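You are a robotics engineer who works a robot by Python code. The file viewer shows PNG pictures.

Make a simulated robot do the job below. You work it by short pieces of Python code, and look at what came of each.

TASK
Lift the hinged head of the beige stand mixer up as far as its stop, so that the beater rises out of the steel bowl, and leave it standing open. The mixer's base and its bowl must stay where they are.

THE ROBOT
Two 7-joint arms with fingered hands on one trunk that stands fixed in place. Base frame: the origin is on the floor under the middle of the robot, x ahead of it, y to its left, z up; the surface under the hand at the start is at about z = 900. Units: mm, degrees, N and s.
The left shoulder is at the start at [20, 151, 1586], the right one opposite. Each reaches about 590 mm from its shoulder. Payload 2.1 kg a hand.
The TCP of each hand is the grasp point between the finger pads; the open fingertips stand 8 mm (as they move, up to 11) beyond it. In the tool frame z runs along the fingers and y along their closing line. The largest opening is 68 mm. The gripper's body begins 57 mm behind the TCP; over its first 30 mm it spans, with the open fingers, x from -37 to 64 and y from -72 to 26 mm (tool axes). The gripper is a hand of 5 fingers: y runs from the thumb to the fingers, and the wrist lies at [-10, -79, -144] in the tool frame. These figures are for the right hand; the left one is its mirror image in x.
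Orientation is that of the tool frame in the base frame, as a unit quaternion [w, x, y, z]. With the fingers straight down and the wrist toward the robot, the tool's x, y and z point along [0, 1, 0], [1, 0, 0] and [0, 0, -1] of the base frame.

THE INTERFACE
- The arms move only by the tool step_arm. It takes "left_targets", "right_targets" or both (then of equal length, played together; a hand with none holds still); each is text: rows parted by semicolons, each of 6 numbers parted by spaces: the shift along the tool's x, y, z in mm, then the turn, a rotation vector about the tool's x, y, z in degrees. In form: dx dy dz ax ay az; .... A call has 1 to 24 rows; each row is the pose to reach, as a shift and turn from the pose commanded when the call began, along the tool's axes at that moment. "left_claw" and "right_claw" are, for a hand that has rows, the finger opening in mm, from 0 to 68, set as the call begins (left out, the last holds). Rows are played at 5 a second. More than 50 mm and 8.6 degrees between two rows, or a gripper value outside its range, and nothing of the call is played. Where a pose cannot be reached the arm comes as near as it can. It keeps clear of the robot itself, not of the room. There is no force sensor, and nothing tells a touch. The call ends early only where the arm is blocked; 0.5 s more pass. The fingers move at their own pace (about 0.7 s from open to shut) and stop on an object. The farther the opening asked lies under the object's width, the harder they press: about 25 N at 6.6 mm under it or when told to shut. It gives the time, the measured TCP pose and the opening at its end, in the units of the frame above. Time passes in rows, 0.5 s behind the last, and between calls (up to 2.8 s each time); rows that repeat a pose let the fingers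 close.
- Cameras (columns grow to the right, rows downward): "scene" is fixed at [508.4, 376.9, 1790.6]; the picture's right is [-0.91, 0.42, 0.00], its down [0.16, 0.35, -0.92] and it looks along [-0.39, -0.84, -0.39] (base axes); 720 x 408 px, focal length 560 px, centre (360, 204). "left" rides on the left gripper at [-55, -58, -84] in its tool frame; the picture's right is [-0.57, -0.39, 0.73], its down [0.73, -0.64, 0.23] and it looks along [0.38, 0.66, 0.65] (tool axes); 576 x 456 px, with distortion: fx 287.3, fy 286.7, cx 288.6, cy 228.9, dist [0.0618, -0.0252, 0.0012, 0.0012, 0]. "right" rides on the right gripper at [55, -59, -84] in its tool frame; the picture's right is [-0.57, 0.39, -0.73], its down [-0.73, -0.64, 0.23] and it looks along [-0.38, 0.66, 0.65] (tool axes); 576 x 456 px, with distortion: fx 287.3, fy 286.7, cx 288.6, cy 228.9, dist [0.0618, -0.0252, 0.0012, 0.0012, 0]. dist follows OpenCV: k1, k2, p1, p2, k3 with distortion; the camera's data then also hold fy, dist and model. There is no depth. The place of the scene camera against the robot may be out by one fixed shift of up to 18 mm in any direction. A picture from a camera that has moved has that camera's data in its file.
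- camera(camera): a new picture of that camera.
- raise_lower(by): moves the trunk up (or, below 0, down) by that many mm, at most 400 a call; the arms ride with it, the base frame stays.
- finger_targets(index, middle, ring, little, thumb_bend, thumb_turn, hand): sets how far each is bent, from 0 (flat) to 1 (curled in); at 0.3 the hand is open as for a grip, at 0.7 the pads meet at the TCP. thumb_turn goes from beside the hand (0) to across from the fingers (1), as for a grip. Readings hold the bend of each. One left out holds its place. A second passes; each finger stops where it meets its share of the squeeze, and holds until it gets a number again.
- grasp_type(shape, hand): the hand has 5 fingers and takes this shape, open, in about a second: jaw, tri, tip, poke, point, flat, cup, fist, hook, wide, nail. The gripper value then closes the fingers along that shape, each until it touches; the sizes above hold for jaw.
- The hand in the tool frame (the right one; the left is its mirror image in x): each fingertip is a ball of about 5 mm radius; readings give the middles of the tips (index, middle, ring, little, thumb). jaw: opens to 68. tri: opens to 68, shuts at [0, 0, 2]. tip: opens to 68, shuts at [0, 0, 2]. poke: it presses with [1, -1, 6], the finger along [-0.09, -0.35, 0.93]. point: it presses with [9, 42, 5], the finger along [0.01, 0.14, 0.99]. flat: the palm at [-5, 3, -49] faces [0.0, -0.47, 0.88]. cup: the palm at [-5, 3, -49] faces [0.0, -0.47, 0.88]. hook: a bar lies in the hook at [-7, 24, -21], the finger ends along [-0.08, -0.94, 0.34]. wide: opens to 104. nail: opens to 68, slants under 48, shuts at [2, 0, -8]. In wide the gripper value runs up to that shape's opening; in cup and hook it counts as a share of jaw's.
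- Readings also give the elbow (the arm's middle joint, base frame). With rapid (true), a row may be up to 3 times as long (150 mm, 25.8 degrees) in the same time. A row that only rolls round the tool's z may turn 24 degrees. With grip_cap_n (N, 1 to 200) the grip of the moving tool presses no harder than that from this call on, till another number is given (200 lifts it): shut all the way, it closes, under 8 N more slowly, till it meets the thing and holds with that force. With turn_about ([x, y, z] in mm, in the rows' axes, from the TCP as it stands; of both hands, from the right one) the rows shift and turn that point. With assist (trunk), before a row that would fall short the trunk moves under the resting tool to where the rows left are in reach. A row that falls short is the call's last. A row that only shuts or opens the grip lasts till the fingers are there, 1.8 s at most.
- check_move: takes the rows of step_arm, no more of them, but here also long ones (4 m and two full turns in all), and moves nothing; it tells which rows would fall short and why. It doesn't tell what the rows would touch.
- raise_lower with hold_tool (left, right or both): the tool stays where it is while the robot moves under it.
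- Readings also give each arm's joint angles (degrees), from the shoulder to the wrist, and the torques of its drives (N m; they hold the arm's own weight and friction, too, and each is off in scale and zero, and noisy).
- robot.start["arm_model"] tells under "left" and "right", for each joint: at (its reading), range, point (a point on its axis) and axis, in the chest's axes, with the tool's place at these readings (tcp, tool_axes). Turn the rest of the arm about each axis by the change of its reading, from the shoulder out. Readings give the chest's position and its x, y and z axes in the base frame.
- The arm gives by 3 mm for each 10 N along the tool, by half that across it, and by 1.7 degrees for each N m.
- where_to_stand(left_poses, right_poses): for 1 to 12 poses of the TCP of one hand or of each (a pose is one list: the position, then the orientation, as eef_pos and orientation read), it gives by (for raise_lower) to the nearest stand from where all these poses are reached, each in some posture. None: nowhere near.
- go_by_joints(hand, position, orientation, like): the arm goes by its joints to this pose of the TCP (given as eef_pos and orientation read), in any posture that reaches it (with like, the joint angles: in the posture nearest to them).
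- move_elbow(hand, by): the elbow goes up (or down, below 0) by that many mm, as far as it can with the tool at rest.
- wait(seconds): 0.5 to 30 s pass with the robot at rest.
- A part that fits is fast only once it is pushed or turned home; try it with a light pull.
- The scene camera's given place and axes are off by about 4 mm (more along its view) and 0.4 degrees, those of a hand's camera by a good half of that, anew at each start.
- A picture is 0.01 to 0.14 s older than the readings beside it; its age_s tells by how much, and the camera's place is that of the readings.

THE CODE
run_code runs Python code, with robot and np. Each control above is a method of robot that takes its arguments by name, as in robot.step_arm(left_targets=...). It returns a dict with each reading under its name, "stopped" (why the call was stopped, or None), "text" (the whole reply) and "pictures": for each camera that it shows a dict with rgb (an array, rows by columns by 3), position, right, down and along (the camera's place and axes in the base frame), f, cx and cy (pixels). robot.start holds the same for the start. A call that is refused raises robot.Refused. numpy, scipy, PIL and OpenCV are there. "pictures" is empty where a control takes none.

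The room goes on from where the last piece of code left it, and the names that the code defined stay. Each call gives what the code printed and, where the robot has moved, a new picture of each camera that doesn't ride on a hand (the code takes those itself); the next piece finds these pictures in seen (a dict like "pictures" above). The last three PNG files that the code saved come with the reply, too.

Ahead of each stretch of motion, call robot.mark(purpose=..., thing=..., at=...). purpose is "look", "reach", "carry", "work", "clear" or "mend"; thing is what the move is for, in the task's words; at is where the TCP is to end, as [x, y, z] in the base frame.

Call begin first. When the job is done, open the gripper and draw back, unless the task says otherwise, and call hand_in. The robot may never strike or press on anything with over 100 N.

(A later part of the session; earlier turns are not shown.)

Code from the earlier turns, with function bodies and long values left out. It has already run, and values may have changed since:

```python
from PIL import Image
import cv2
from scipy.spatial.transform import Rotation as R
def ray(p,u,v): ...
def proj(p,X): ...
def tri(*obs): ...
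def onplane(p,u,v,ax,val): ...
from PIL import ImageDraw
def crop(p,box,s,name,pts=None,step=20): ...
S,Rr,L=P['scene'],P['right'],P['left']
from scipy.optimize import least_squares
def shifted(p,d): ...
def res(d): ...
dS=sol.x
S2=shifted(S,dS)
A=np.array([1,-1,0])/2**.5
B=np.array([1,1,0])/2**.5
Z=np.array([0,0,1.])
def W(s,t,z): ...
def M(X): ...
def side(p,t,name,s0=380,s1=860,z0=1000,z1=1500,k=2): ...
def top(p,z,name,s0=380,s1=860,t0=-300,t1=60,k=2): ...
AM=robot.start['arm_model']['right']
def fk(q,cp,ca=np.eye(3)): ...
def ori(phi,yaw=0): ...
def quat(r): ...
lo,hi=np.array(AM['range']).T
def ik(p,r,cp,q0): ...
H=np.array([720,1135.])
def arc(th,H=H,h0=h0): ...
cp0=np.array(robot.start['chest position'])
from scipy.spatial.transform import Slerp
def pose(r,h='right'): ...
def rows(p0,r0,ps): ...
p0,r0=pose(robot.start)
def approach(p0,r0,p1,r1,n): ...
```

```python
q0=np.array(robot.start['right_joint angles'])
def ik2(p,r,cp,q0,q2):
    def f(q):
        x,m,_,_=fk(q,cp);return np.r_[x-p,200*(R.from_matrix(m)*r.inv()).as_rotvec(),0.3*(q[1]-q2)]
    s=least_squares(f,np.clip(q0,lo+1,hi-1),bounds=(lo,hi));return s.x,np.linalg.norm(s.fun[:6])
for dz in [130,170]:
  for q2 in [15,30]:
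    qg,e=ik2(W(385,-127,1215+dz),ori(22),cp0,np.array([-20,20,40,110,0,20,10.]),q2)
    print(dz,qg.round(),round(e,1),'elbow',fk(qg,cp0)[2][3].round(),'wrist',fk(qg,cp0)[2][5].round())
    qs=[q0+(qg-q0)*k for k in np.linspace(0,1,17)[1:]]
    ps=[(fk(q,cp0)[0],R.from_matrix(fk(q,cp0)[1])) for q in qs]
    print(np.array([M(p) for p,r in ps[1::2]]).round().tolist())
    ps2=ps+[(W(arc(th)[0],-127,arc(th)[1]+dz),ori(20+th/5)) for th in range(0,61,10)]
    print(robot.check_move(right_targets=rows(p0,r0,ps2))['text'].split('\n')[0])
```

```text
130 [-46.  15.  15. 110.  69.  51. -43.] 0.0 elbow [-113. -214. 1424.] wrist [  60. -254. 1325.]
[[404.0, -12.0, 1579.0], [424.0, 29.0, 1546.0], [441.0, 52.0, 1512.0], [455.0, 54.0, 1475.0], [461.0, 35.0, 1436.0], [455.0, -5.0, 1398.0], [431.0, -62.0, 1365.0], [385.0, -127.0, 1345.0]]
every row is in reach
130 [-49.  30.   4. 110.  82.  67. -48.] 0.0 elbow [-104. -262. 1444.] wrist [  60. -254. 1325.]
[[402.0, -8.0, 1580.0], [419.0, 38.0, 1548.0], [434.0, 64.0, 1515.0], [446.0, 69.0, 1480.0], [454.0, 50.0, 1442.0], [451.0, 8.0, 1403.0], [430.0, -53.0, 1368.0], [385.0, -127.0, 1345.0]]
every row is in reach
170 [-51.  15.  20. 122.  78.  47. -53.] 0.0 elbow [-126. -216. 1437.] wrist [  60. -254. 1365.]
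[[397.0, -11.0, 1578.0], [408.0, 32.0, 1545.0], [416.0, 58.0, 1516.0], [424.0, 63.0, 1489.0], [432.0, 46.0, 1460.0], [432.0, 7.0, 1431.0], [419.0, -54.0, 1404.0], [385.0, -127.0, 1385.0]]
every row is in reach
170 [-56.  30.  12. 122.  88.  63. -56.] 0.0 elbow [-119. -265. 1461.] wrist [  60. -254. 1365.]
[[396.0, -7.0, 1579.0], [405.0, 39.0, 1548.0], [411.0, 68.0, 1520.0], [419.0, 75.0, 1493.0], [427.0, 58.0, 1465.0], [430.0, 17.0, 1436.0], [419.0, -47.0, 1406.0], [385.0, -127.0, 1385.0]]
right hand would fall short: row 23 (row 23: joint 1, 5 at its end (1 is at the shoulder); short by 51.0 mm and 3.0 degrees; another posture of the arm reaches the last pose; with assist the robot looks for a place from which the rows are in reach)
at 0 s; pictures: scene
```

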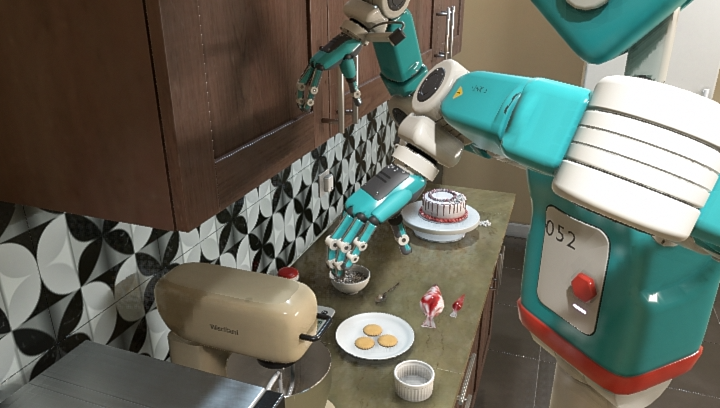

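```python
sh=fk(q0,cp0)[2][1]
def path1(p1,r1,n,pw,bulge):
    sl=Slerp([0,1],R.concatenate([r0,r1]));out=[]
    for k in np.arange(1,n+1)/n:
        kk=k*k*(3-2*k)*0.4+0.6*k
        out.append((p0+(p1-p0)*kk+A*bulge*np.sin(np.pi*kk),sl(kk**pw)))
    return out
for dz,pw,bulge in [(130,1.7,15),(130,2.0,20),(110,1.7,15),(150,2,25)]:
    ps=path1(W(385,-127,1210+dz),ori(25),18,pw,bulge)
    print(dz,pw,[int(np.linalg.norm(p+r.apply([-10,-79,-144])-sh)) for p,r in ps], max(np.degrees((a[1].inv()*b[1]).magnitude()) for a,b in zip(ps,ps[1:])))
    ps2=ps+[(W(arc(th)[0],-127,arc(th)[1]+dz),ori(22+th/6)) for th in range(0,61,12)]
    print(robot.check_move(right_targets=rows(p0,r0,ps2))['text'].split('\n')[0])
```

```text
130 1.7 [266, 260, 251, 242, 231, 219, 207, 195, 184, 177, 175, 179, 189, 204, 222, 242, 262, 279] 6.5032301970473485
right hand would fall short: row 11, 12 (row 11: joint 4 at its end (1 is at the shoulder); short by 18.0 mm and 6.0 degrees; another posture of the arm reaches the last pose; with assist the robot looks for a place from which the rows are in reach)
130 2.0 [267, 262, 256, 249, 240, 231, 220, 209, 199, 190, 184, 184, 191, 203, 220, 240, 260, 279] 7.120813447468897
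every row is in reach
110 1.7 [266, 259, 250, 240, 229, 217, 205, 194, 185, 180, 180, 187, 199, 217, 237, 258, 279, 298] 6.5032301970473485
every row is in reach
150 2 [268, 264, 259, 253, 246, 237, 226, 215, 204, 193, 185, 182, 185, 194, 208, 225, 244, 261] 7.120813447468897
every row is in reach
at 0 s; pictures: scene
```

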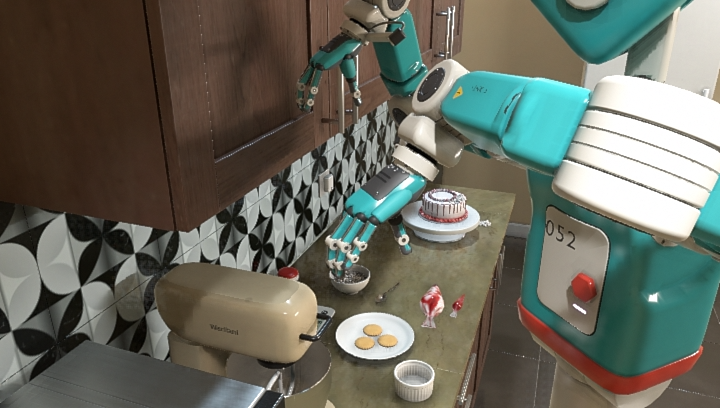

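```python
print('cab handle',M(onplane(S2,340,119,0,0)) if False else '')
def onS(p,u,v,ax,val):
    o,d=ray(p,u,v);return M(o+d*(val-o@ax)/(d@ax))
print(onS(S2,341,119,A,468))
LOG=[]
def show(r):
    p,rr=pose(r);z=rr.apply([0,0,1]);LOG.append(r)
    print('t',r['clock'],'stz',M(p),'phi',round(np.degrees(np.arctan2(-z[2],z@A)),1),'x',M(rr.apply([100,0,0])),'w',r['right_width'],'stopped',r['stopped'])
    print(' q',r['right_joint angles'],'tq',r['right_joint torques'],'elbow',M(r['right_elbow']),'chest',r['chest position'])
    print(' tips',r['right_fingertips'],r['right_bend'])
def snap(c='right'):
    return robot.camera(camera=c)['pictures'][c]
def save(p,name,s=2): Image.fromarray(p['rgb']).resize((p['rgb'].shape[1]*s,p['rgb'].shape[0]*s),Image.LANCZOS).save(name)
p1=W(385,-127,1330);ps=path1(p1,ori(24),18,2.0,20)
print(robot.check_move(right_targets=rows(p0,r0,ps))['text'])
robot.mark(purpose='reach',thing='handle of the mixer head',at=[float(x) for x in p1])
r=robot.step_arm(right_targets=rows(p0,r0,ps),right_claw=44);show(r);print(r['text'])
R1=snap();save(R1,'a.png')
```

```text
cab handle 
[ 468.  -310.5 1521.8]
every row is in reach
right fingertips at the last pose, as now bent (base frame): [[195.0, -372.0, 1365.0], [189.0, -381.0, 1366.0], [179.0, -387.0, 1367.0], [163.0, -386.0, 1370.0], [170.0, -352.0, 1295.0]]
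t 4.4 stz [ 386.2 -130.3 1331.7] phi 23.8 x [ -0.3 100.    0.1] w 43.8 stopped None
 q [-41.0, 2.7, 25.2, 106.7, 51.8, 38.5, -31.2] tq [-0.81, 1.3, 1.24, 2.14, -0.04, 0.2, -0.07] elbow [  47.1 -195.6 1408.6] chest [2.4, -1.4, 1584.9]
 tips [[4.1, 27.0, 3.0], [-6.2, 27.0, 2.5], [-18.1, 26.8, 0.4], [-27.4, 28.6, -7.7], [0.8, -26.6, 2.1]] [0.44, 0.44, 0.44, 0.44, 0.45, 0.99]
clock: 4.4
left_eef_pos: [298.0, -42.4, 1524.3]
left_orientation: [0.0, 0.706, 0.708, 0.0]
left_width: 67.6
left_shape: jaw
left_bend: [0.3, 0.3, 0.3, 0.3, 0.3, 0.97]
left_fingertips: [[-3.9, 36.9, 1.6], [7.9, 39.0, 3.1], [17.5, 38.9, -0.6], [28.0, 37.5, -12.2], [-0.6, -38.6, 1.3]]
left_joint angles: [114.3, 12.3, -91.5, 111.3, 76.9, -90.7, 99.2]
left_joint torques: [5.1, 0.54, 2.18, -1.2, -0.2, 0.03, -0.01]
left_elbow: [219.6, 172.3, 1677.8]
right_eef_pos: [180.9, -365.2, 1331.7]
right_orientation: [0.504, 0.774, 0.322, 0.21]
right_width: 43.8
right_shape: jaw
right_bend: [0.44, 0.44, 0.44, 0.44, 0.45, 0.99]
right_fingertips: [[4.1, 27.0, 3.0], [-6.2, 27.0, 2.5], [-18.1, 26.8, 0.4], [-27.4, 28.6, -7.7], [0.8, -26.6, 2.1]]
right_joint angles: [-41.0, 2.7, 25.2, 106.7, 51.8, 38.5, -31.2]
right_joint torques: [-0.81, 1.3, 1.24, 2.14, -0.04, 0.2, -0.07]
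right_elbow: [-105.0, -171.6, 1408.6]
right joints allow a turn about the tool's z of: [30.0, -80.0]
trunk travel left (down, up): [-825.0, 79.0]
chest position: [2.4, -1.4, 1584.9]
chest axes: [[1.0, 0.0, -0.0022], [0.0, 1.0, 0.001], [0.0022, -0.001, 1.0]]
at 4 s; pictures: scene, a.png
```

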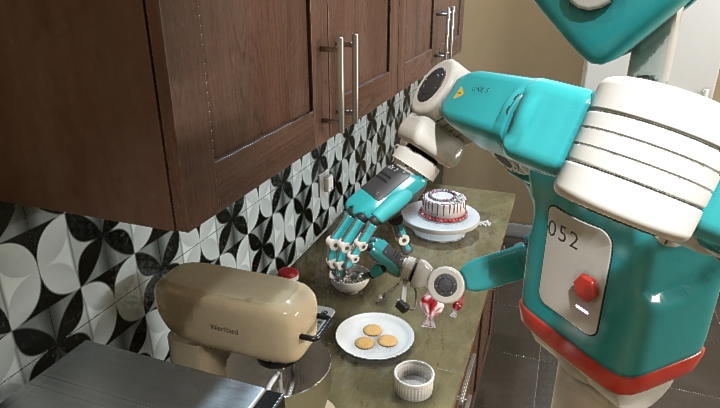

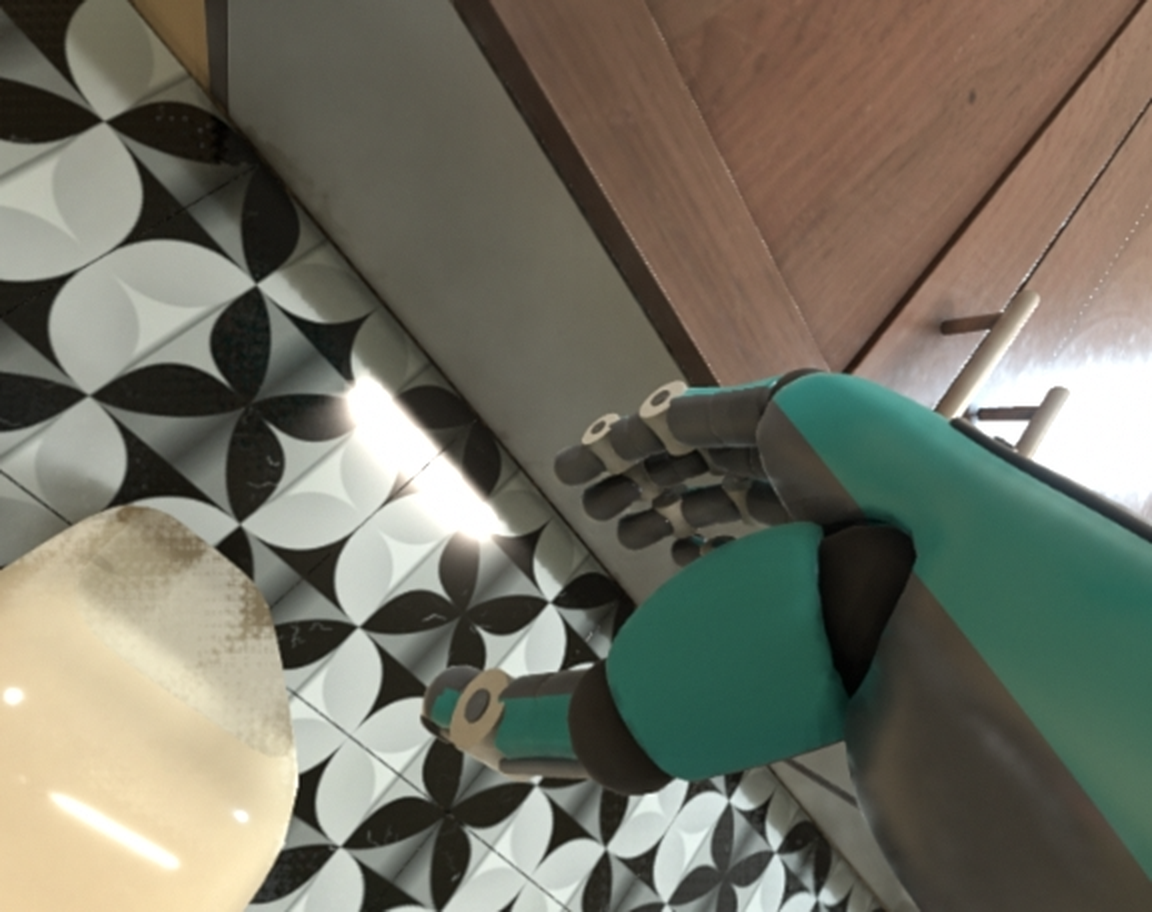

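```python
robot.mark(purpose='reach',thing='handle of the mixer head',at=[181,-365,1211])
r=robot.raise_lower(by=-120);show(r)
R2=snap();save(R2,'a.png')
Sb=shifted(snap('scene'),dS);crop(Sb,(140,240,460,408),4,'b.png')
```

```text
t 6.5 stz [ 385.6 -129.3 1211.3] phi 23.7 x [  0.1 100.    0. ] w 43.8 stopped None
 q [-36.1, -6.3, 33.6, 107.3, 33.2, 31.0, -17.5] tq [-0.67, 1.34, 0.61, 1.92, -0.03, 0.37, -0.04] elbow [  34.8 -164.  1275.9] chest [4.5, -0.9, 1466.6]
 tips [[4.1, 27.0, 3.0], [-6.2, 27.0, 2.5], [-18.1, 26.8, 0.4], [-27.4, 28.6, -7.7], [0.8, -26.6, 2.1]] [0.44, 0.44, 0.44, 0.44, 0.45, 0.99]
at 6 s; pictures: scene, a.png, b.png
```

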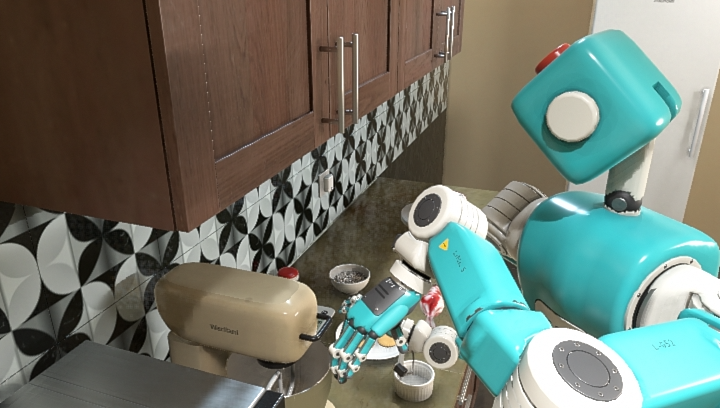

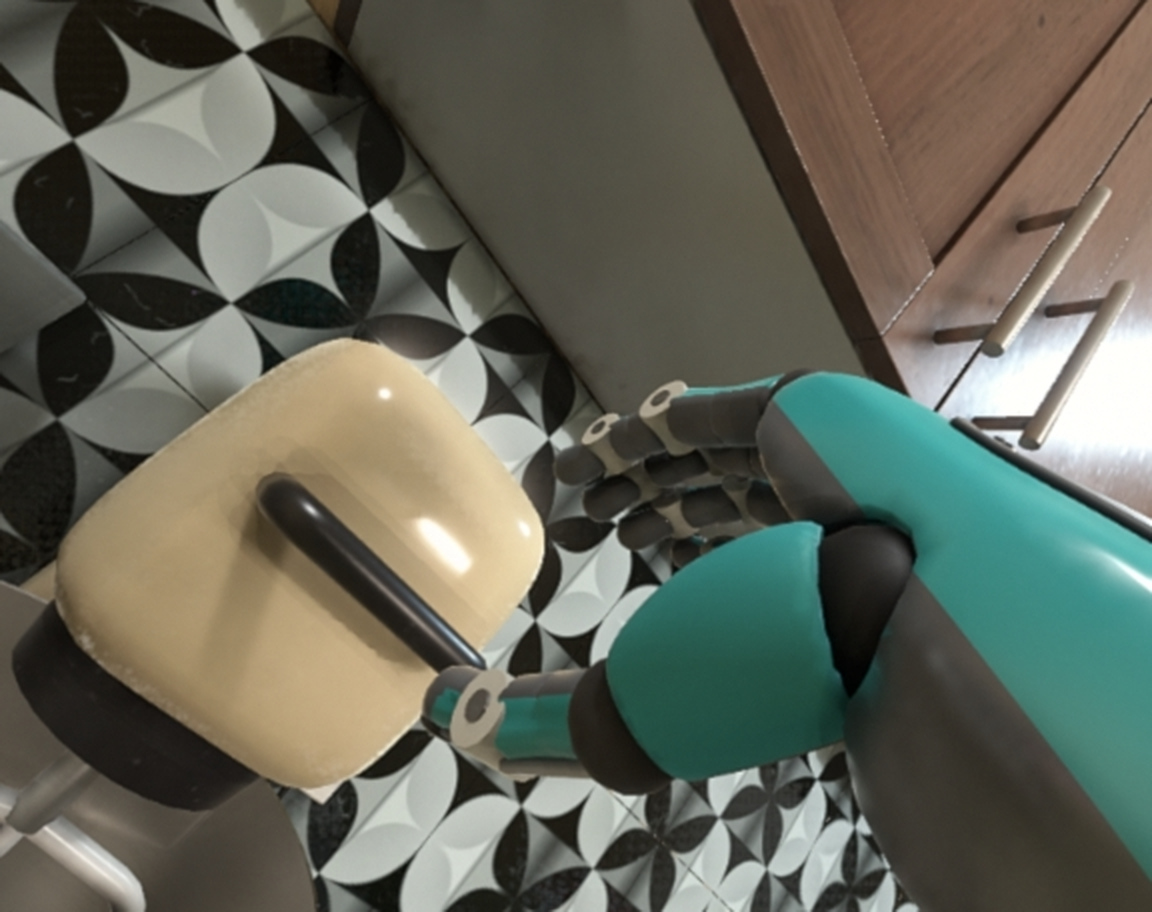

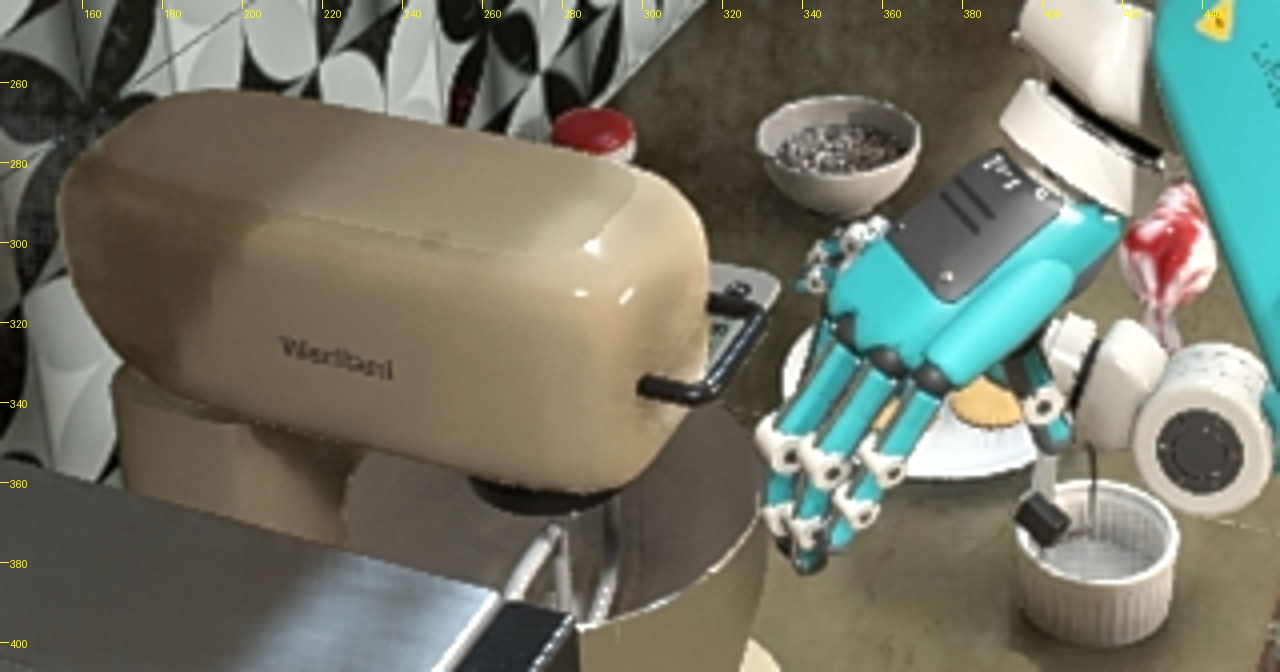

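```python
bar=np.array([W(434,t,1191) for t in np.linspace(-95,-160,6)]+[W(462,-95,1191),W(462,-160,1191)])
crop(R2,(100,200,300,380),6,'a.png',bar)
crop(Rr,(70,315,135,400),12,'b.png',bar,step=10)
print(M(R2['position']))
X,e=tri((R2,141,248),(Rr,94.5,335.1));print(M(X),e)
# bar axis from mid points
def fitbar(obs,x0=(434,1191)):
    def f(x):
        out=[]
        for p,u,v in obs:
            o,d=ray(p,u,v);n=np.cross(d,B);n/=np.linalg.norm(n);out.append((W(x[0],0,x[1])-o)@n)
        return out
    s=least_squares(f,x0);return s.x.round(1),s.fun.round(1)
print(fitbar([(R2,172,280),(R2,210,314),(Rr,93,350),(Rr,92.6,370)]))
# cabinet features to refine scene shift
print(M(tri((R2,497,174),(R1,0,0))[0]) if False else '')
```

```text
[ 285.9  -75.6 1192.7]
[ 433.5  -94.3 1189.2] [1.0, 1.0]
(array([ 432.2, 1188.2]), array([ 0.2, -0.2,  0. , -0. ]))
at 6 s; pictures: a.png, b.png
```

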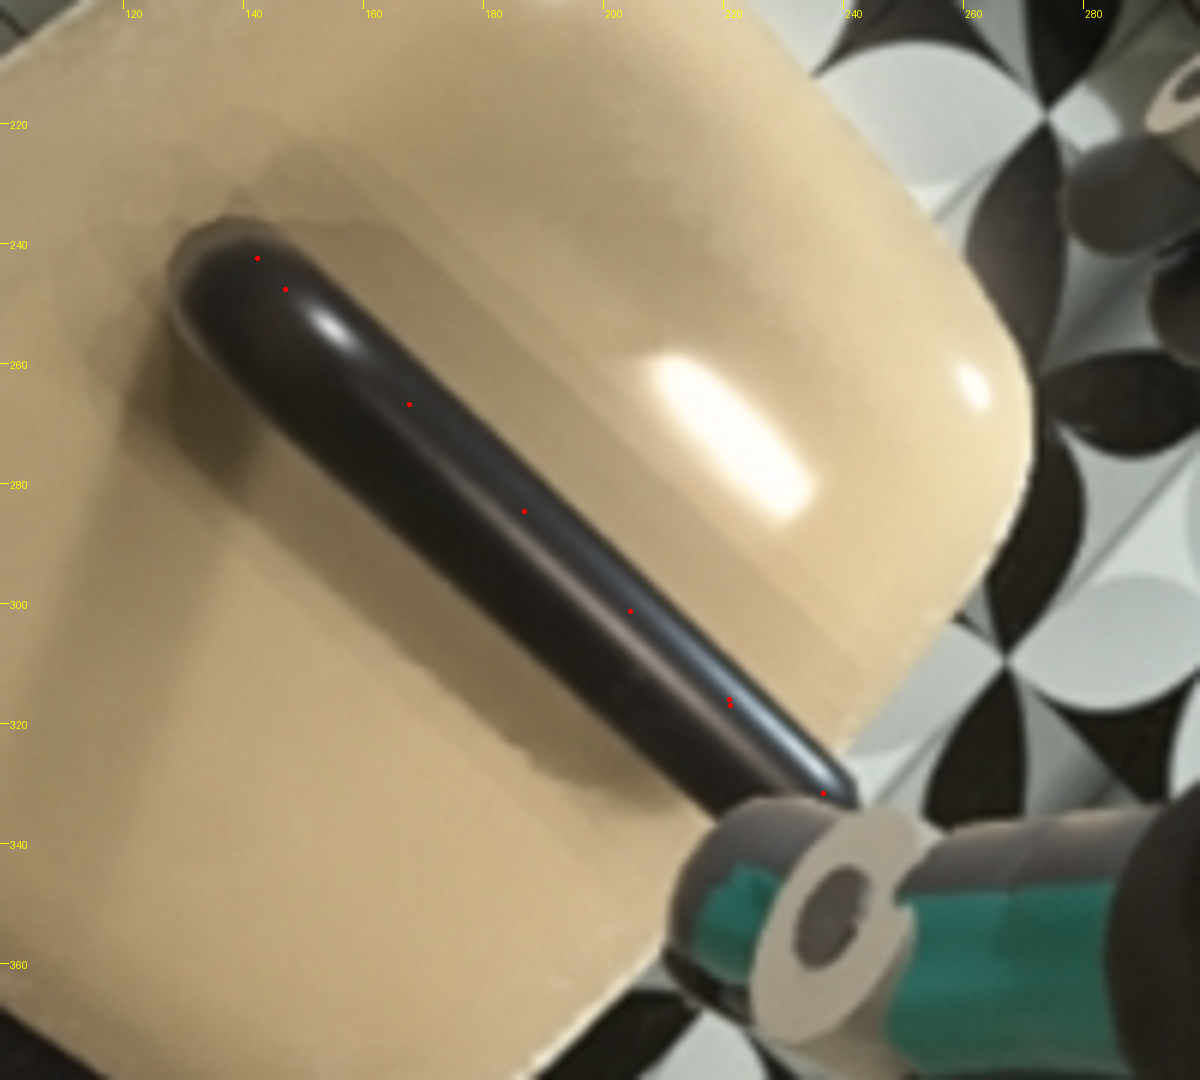

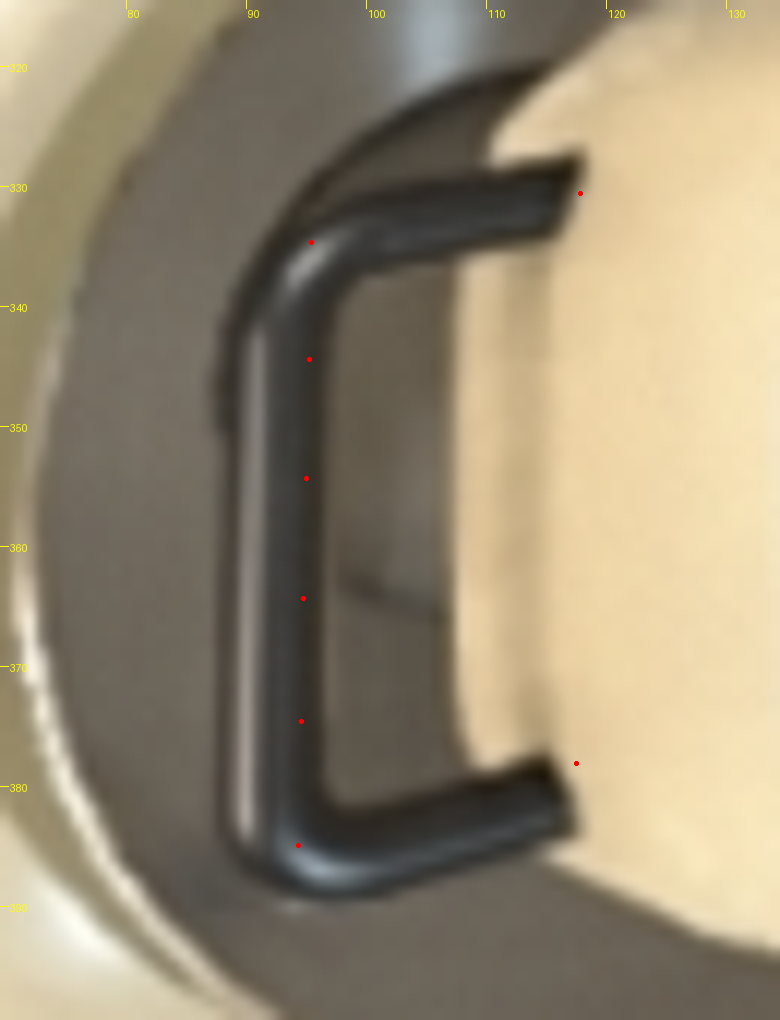

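```python
def line(p0,r0,p1,r1,n):
    sl=Slerp([0,1],R.concatenate([r0,r1]))
    return [(p0+(p1-p0)*(k*k*(3-2*k)*.6+.4*k),sl(k*k*(3-2*k)*.6+.4*k)) for k in np.arange(1,n+1)/n]
h0=np.array([432,1188.2]);TT=-123;OFF=4
def tcp_for(s,z,phi): return W(s,TT,z)+ori(phi).apply([0,0,OFF]),ori(phi)
pc,rc=pose(r)
pg,rg=tcp_for(*h0,20)
ps=line(pc,rc,pg,rg,6)
ps2=ps+[tcp_for(*arc(th,H,h0),20+th/5) for th in range(5,66,5)]
print(robot.check_move(right_targets=rows(pc,rc,ps2))['text'])
robot.mark(purpose='reach',thing='handle of the mixer head',at=[float(x) for x in pg])
r=robot.step_arm(right_targets=rows(pc,rc,ps),right_claw=36);show(r);print('aim',M(pg))
R3=snap();save(R3,'a.png')
Sc=shifted(snap('scene'),dS);crop(Sc,(260,270,400,380),8,'b.png')
```

```text
every row is in reach
right fingertips at the last pose, as now bent (base frame): [[388.0, -554.0, 1436.0], [380.0, -562.0, 1436.0], [371.0, -568.0, 1438.0], [359.0, -571.0, 1443.0], [363.0, -536.0, 1392.0]]
t 8.8 stz [ 432.9 -122.6 1184.4] phi 20.0 x [ -0.2 100.   -0.6] w 35.7 stopped None
 q [-24.3, 4.3, 30.5, 86.7, 33.7, 40.5, -16.6] tq [-0.51, 1.47, 0.96, 2.13, -0.04, 0.35, 0.01] elbow [  91.1 -161.6 1258.1] chest [5.0, -2.0, 1465.3]
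 tips [[4.0, 23.0, 2.6], [-7.5, 22.3, 3.1], [-18.6, 22.9, 0.0], [-28.3, 23.5, -8.3], [0.4, -23.5, 1.9]] [0.49, 0.49, 0.49, 0.49, 0.5, 1.0]
aim [ 435.8 -123.  1186.8]
at 9 s; pictures: scene, a.png, b.png
```

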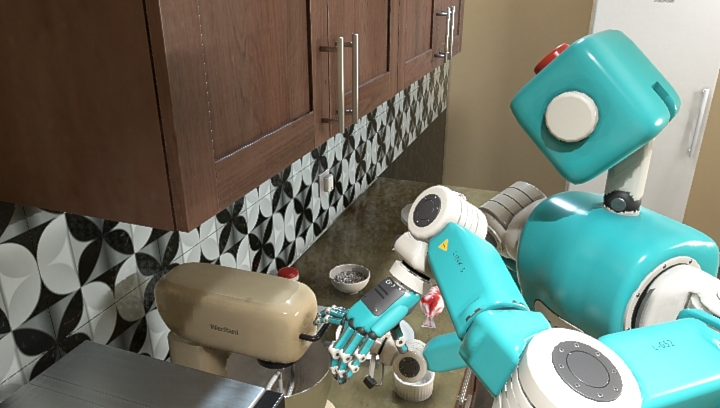

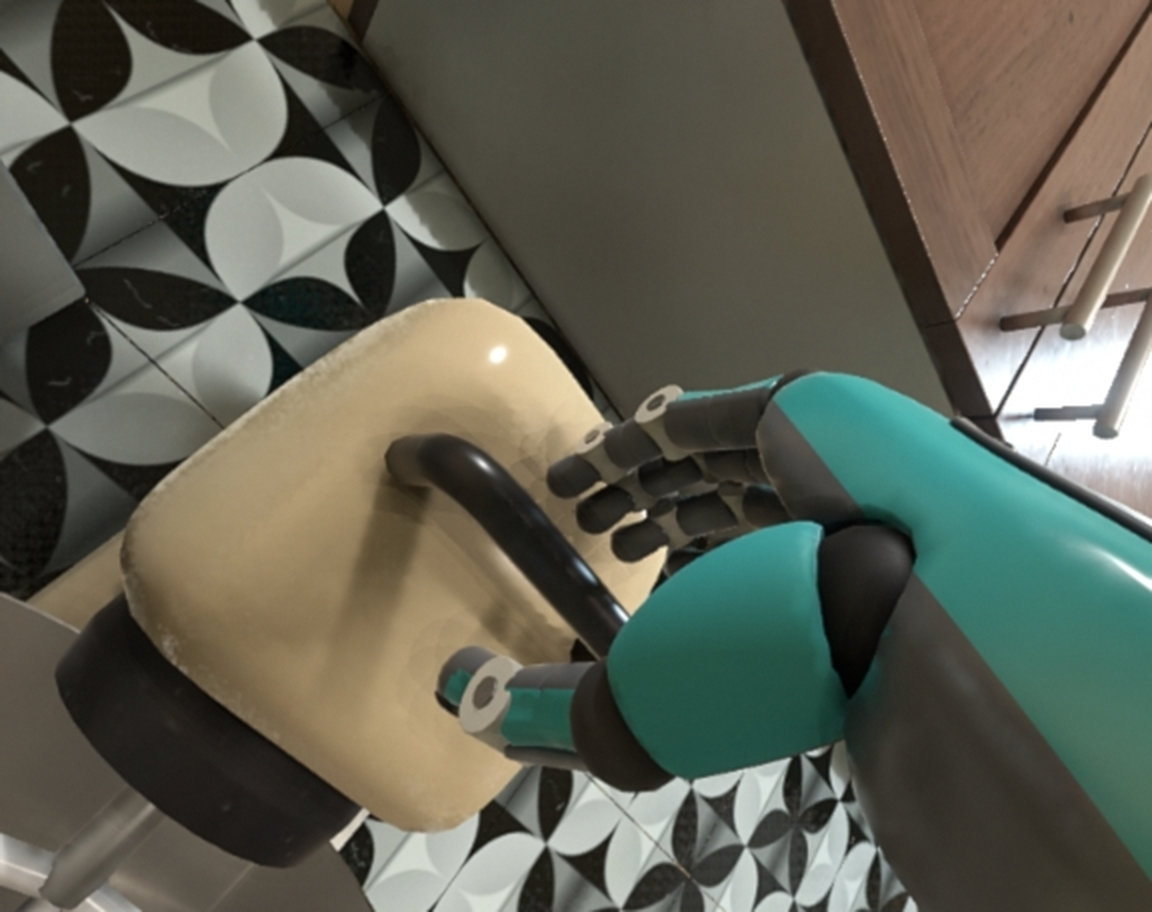

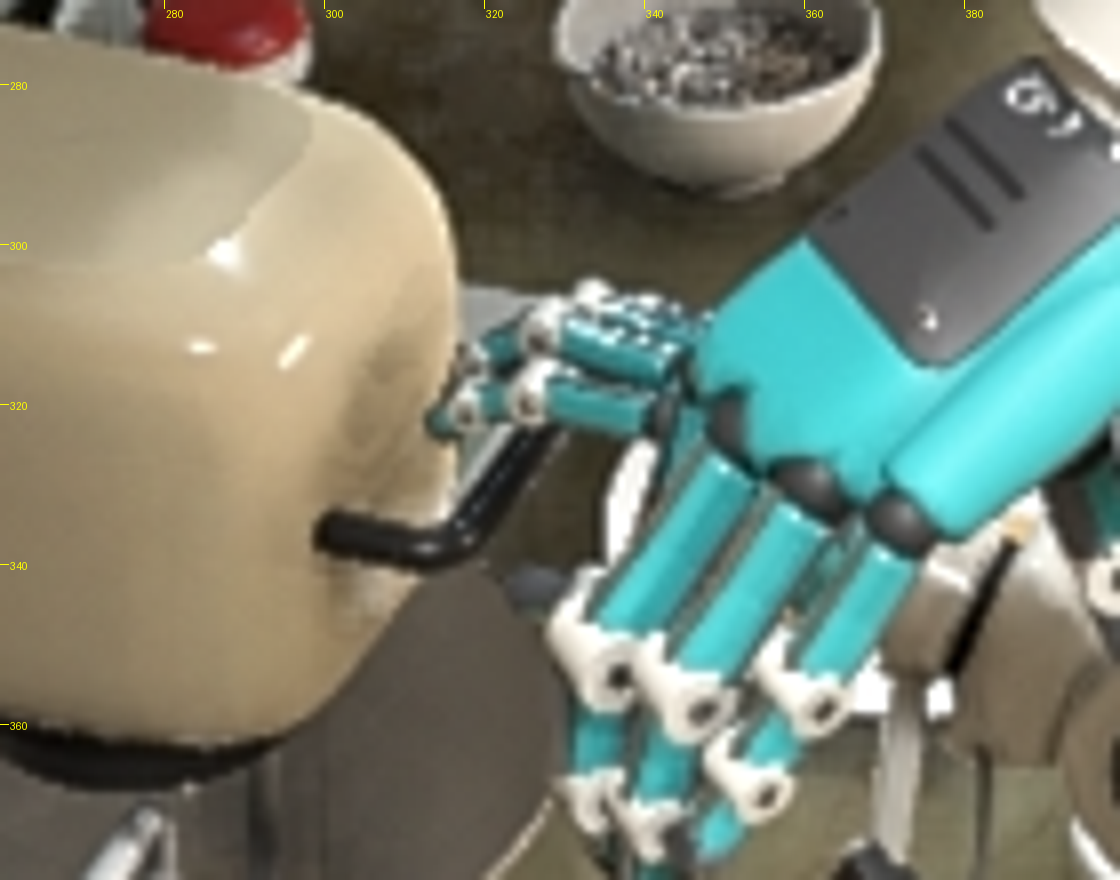

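```python
rr=robot.camera(camera='right');R3=rr['pictures']['right'];print(rr['text'][:600])
b,e=fitbar([(R2,172,279),(R2,210,313),(Rr,92.7,350),(Rr,92.4,370),(R3,261,264),(R3,290,303)]);print(b,e)
print(fitbar([(R2,172,279),(R2,210,313),(R3,261,264),(R3,290,303)]))
pc,rc=pose(r)
bar=np.array([W(b[0],t,b[1]) for t in np.linspace(-95,-160,6)])
crop(R3,(180,190,360,380),6,'a.png',np.vstack([bar,pc+rc.apply(np.array(r['right_fingertips']))]))
print(rc.inv().apply(W(b[0],TT,b[1])-pc), M(R3['position']), M(pc+rc.apply([55,-59,-84])))
```

```text
taken
[ 432.  1188.4] [-0.  -0.4  0.2 -0.  -0.5  0.9]
(array([ 433.2, 1188.5]), array([ 0.2, -0.2, -0.7,  0.7]))
[-0.40955115  3.45253351 -2.20364539] [ 335.   -66.9 1160.5] [ 333.7  -68.  1157.3]
at 9 s; pictures: a.png
```

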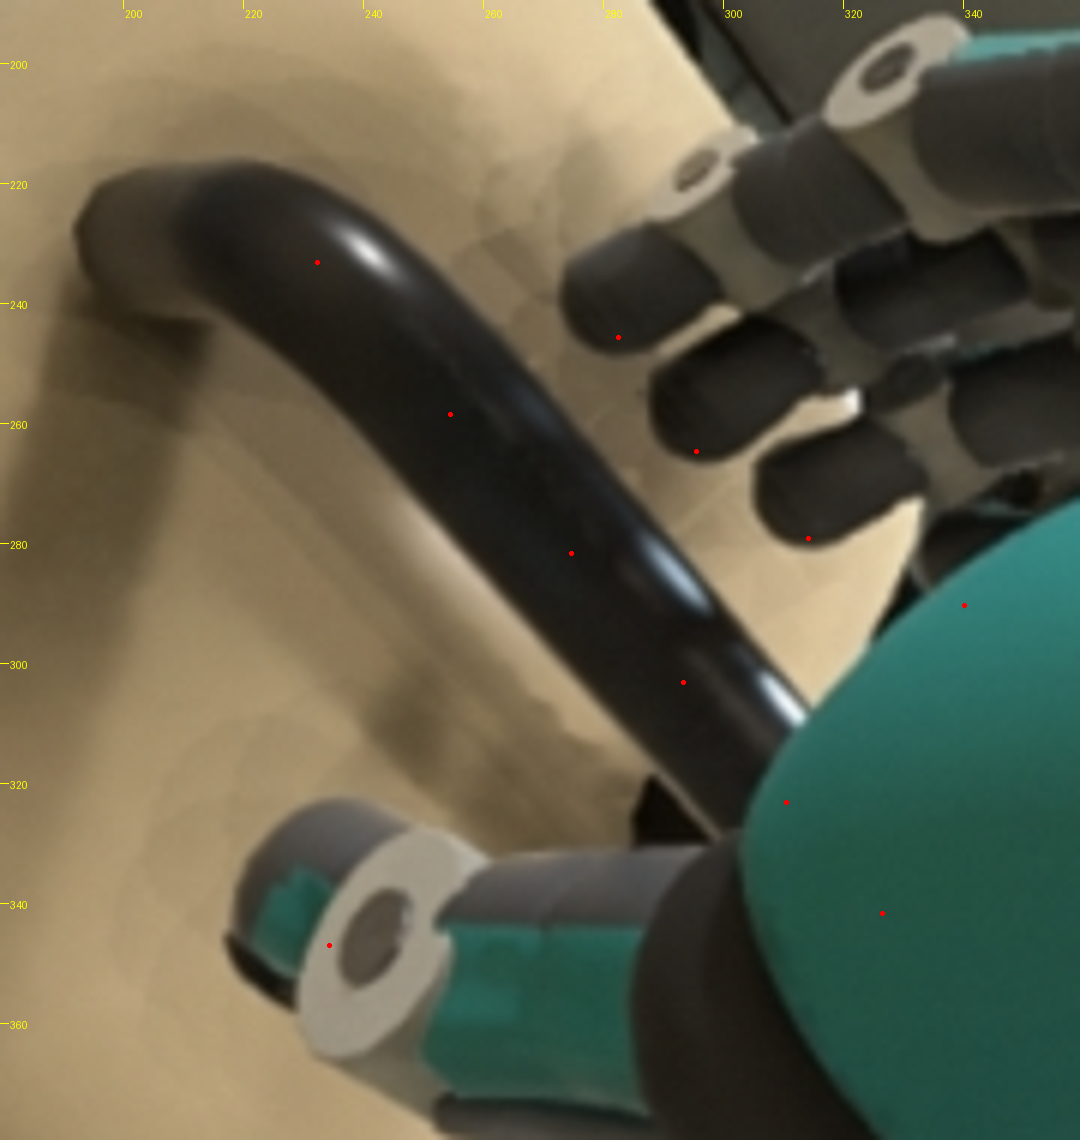

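```python
robot.mark(purpose='reach',thing='handle of the mixer head',at=[float(x) for x in pc+rc.apply([0,1,3])])
r=robot.step_arm(right_targets='0 1 3 0 0 0; 0 1 3 0 0 0; 0 1 3 0 0 0',right_claw=0);show(r)
R4=snap();save(R4,'a.png')
S4=shifted(snap('scene'),dS);crop(S4,(140,240,400,408),5,'b.png')
```

```text
t 9.9 stz [ 438.1 -122.3 1186. ] phi 20.2 x [ -0.5 100.   -0.6] w 11.3 stopped None
 q [-23.5, 4.9, 30.7, 86.0, 33.8, 40.2, -16.6] tq [0.15, 2.0, 0.85, 1.9, -0.02, 0.27, -0.01] elbow [  95.9 -159.2 1258.1] chest [4.9, -2.0, 1465.3]
 tips [[3.7, 9.2, 4.1], [-7.1, 8.8, 3.4], [-18.0, 9.2, 0.5], [-27.9, 8.2, -8.2], [-0.7, -12.2, 1.6]] [0.65, 0.65, 0.64, 0.66, 0.61, 1.0]
at 10 s; pictures: scene, a.png, b.png
```

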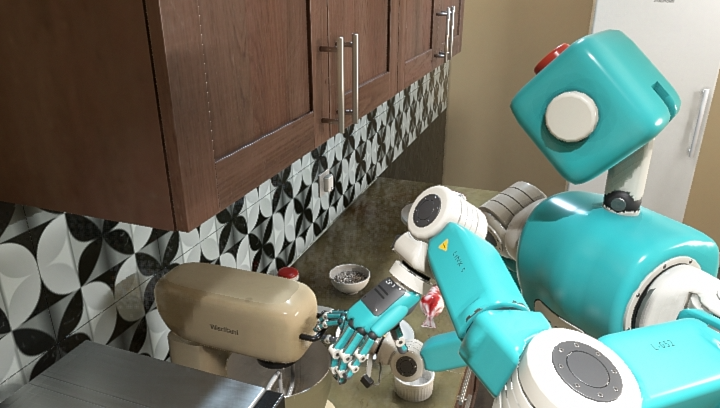

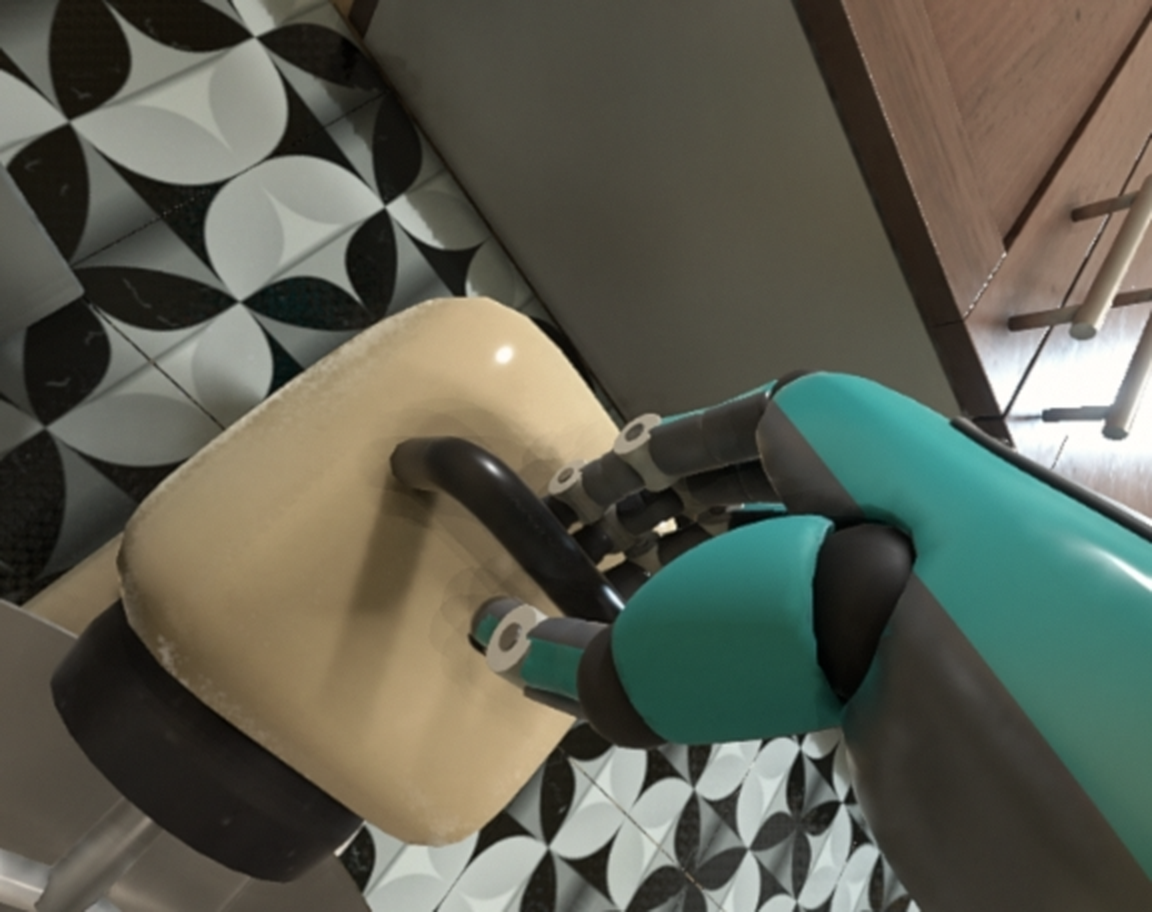

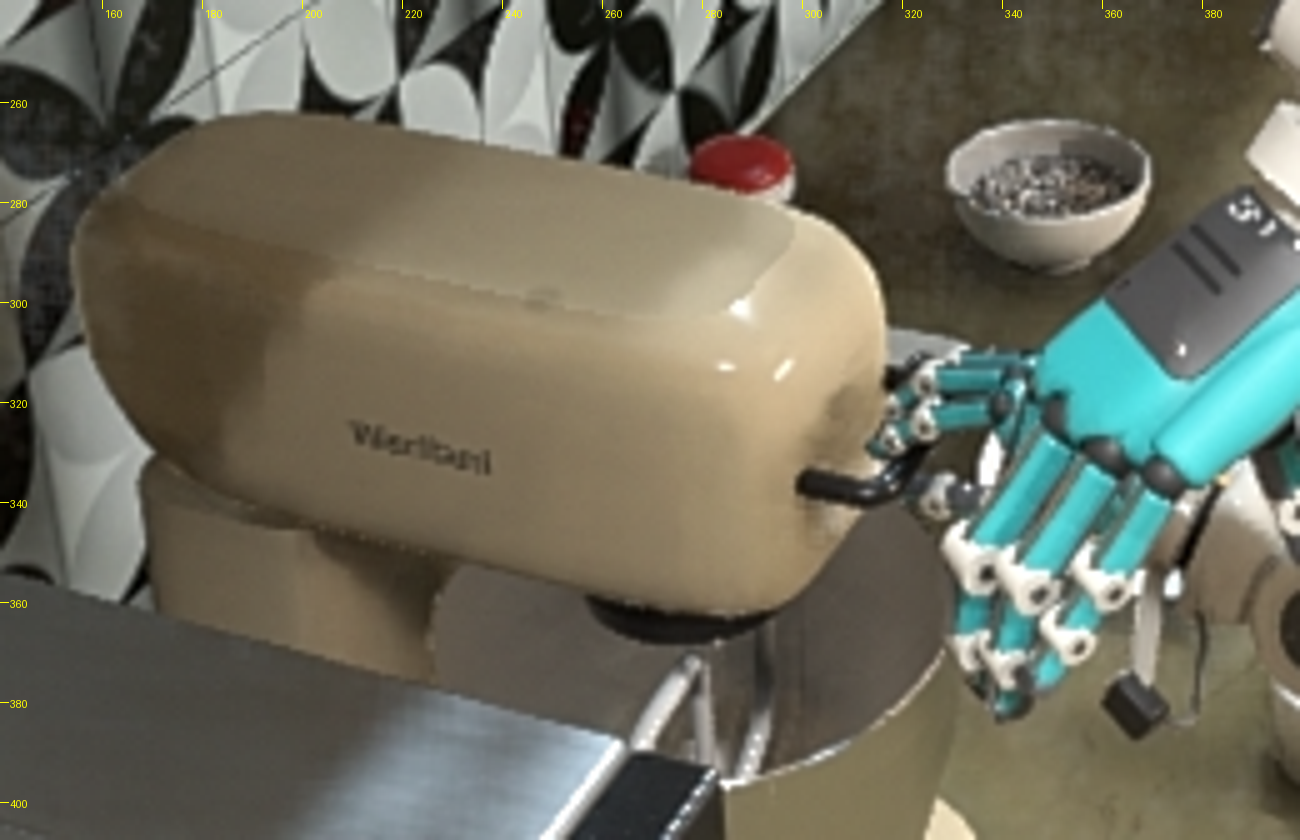

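```python
rr=robot.camera(camera='right');R4=rr['pictures']['right'];print({k:v for k,v in rr.items() if k not in('pictures',)});crop(R4,(180,190,360,380),6,'a.png')
S4=shifted(snap('scene'),dS);crop(S4,(280,290,360,360),12,'b.png')
```

```text
{'stopped': None, 'text': 'taken', 'taken': ''}
at 10 s; pictures: a.png, b.png
```

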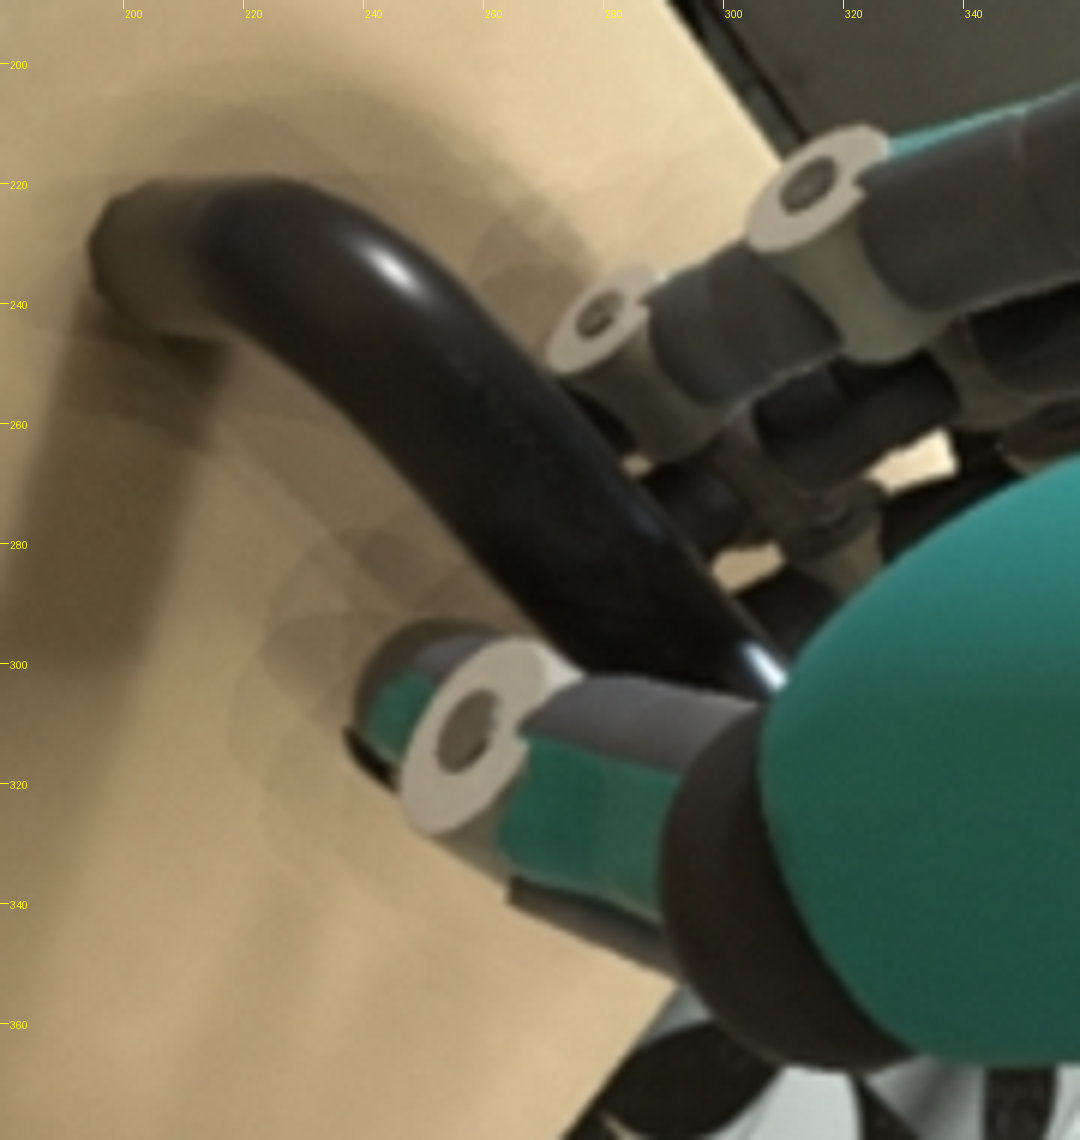

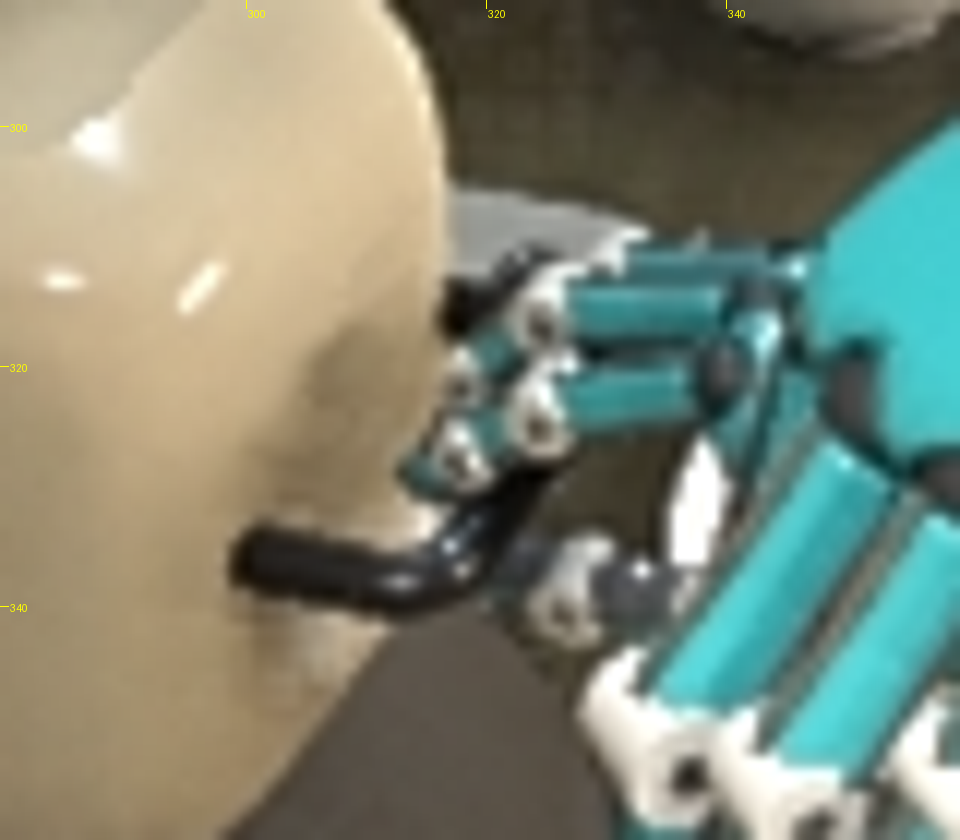

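```python
pc,rc=pose(r);BAR=np.array([0,-1.5,-6.]);TT=float(pc@B)
b=M(pc+rc.apply(BAR));h0=b[[0,2]];print(h0)
def tcp_for(s,z,phi): return W(s,TT,z)-ori(phi).apply(BAR),ori(phi)
cmd=(pc,ori(20))
def ease(n,w=.6):
    k=np.arange(1,n+1)/n;return k*k*(3-2*k)*w+(1-w)*k
def go(ps,**kw):
    global cmd,r
    r=robot.step_arm(right_targets=rows(*cmd,ps),**kw);cmd=ps[-1];show(r)
    p,rr=pose(r);print(' err',M(p-cmd[0]),'bar',M(p+rr.apply(BAR)))
PH=lambda th:20+th*0.2
ps=[tcp_for(*arc(th,H,h0),PH(th)) for th in 10*ease(8)]
robot.mark(purpose='work',thing='hinged head of the stand mixer',at=[float(x) for x in ps[-1][0]])
go(ps)
R5=snap();save(R5,'a.png')
S5=shifted(snap('scene'),dS);crop(S5,(140,220,400,408),5,'b.png')
```

```text
[ 432.  1186.7]
t 12.3 stz [ 454.  -121.1 1231.9] phi 22.2 x [  0.  100.   -0.9] w 0.0 stopped None
 q [-23.9, 1.5, 37.8, 102.8, 37.4, 22.2, -22.8] tq [0.27, 3.31, 2.98, 5.06, 0.18, 1.88, 0.21] elbow [  84.9 -155.4 1256.3] chest [9.3, -3.2, 1464.5]
 tips [[3.7, 1.1, 1.6], [-8.0, 0.4, 0.8], [-18.4, 4.2, 0.2], [-28.9, 4.4, -8.3], [1.4, -6.1, 1.1]] [0.71, 0.72, 0.71, 0.7, 0.66, 1.0]
 err [ 2.5  1.3 -3.2] bar [ 447.8 -121.  1232.8]
at 12 s; pictures: scene, a.png, b.png
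```

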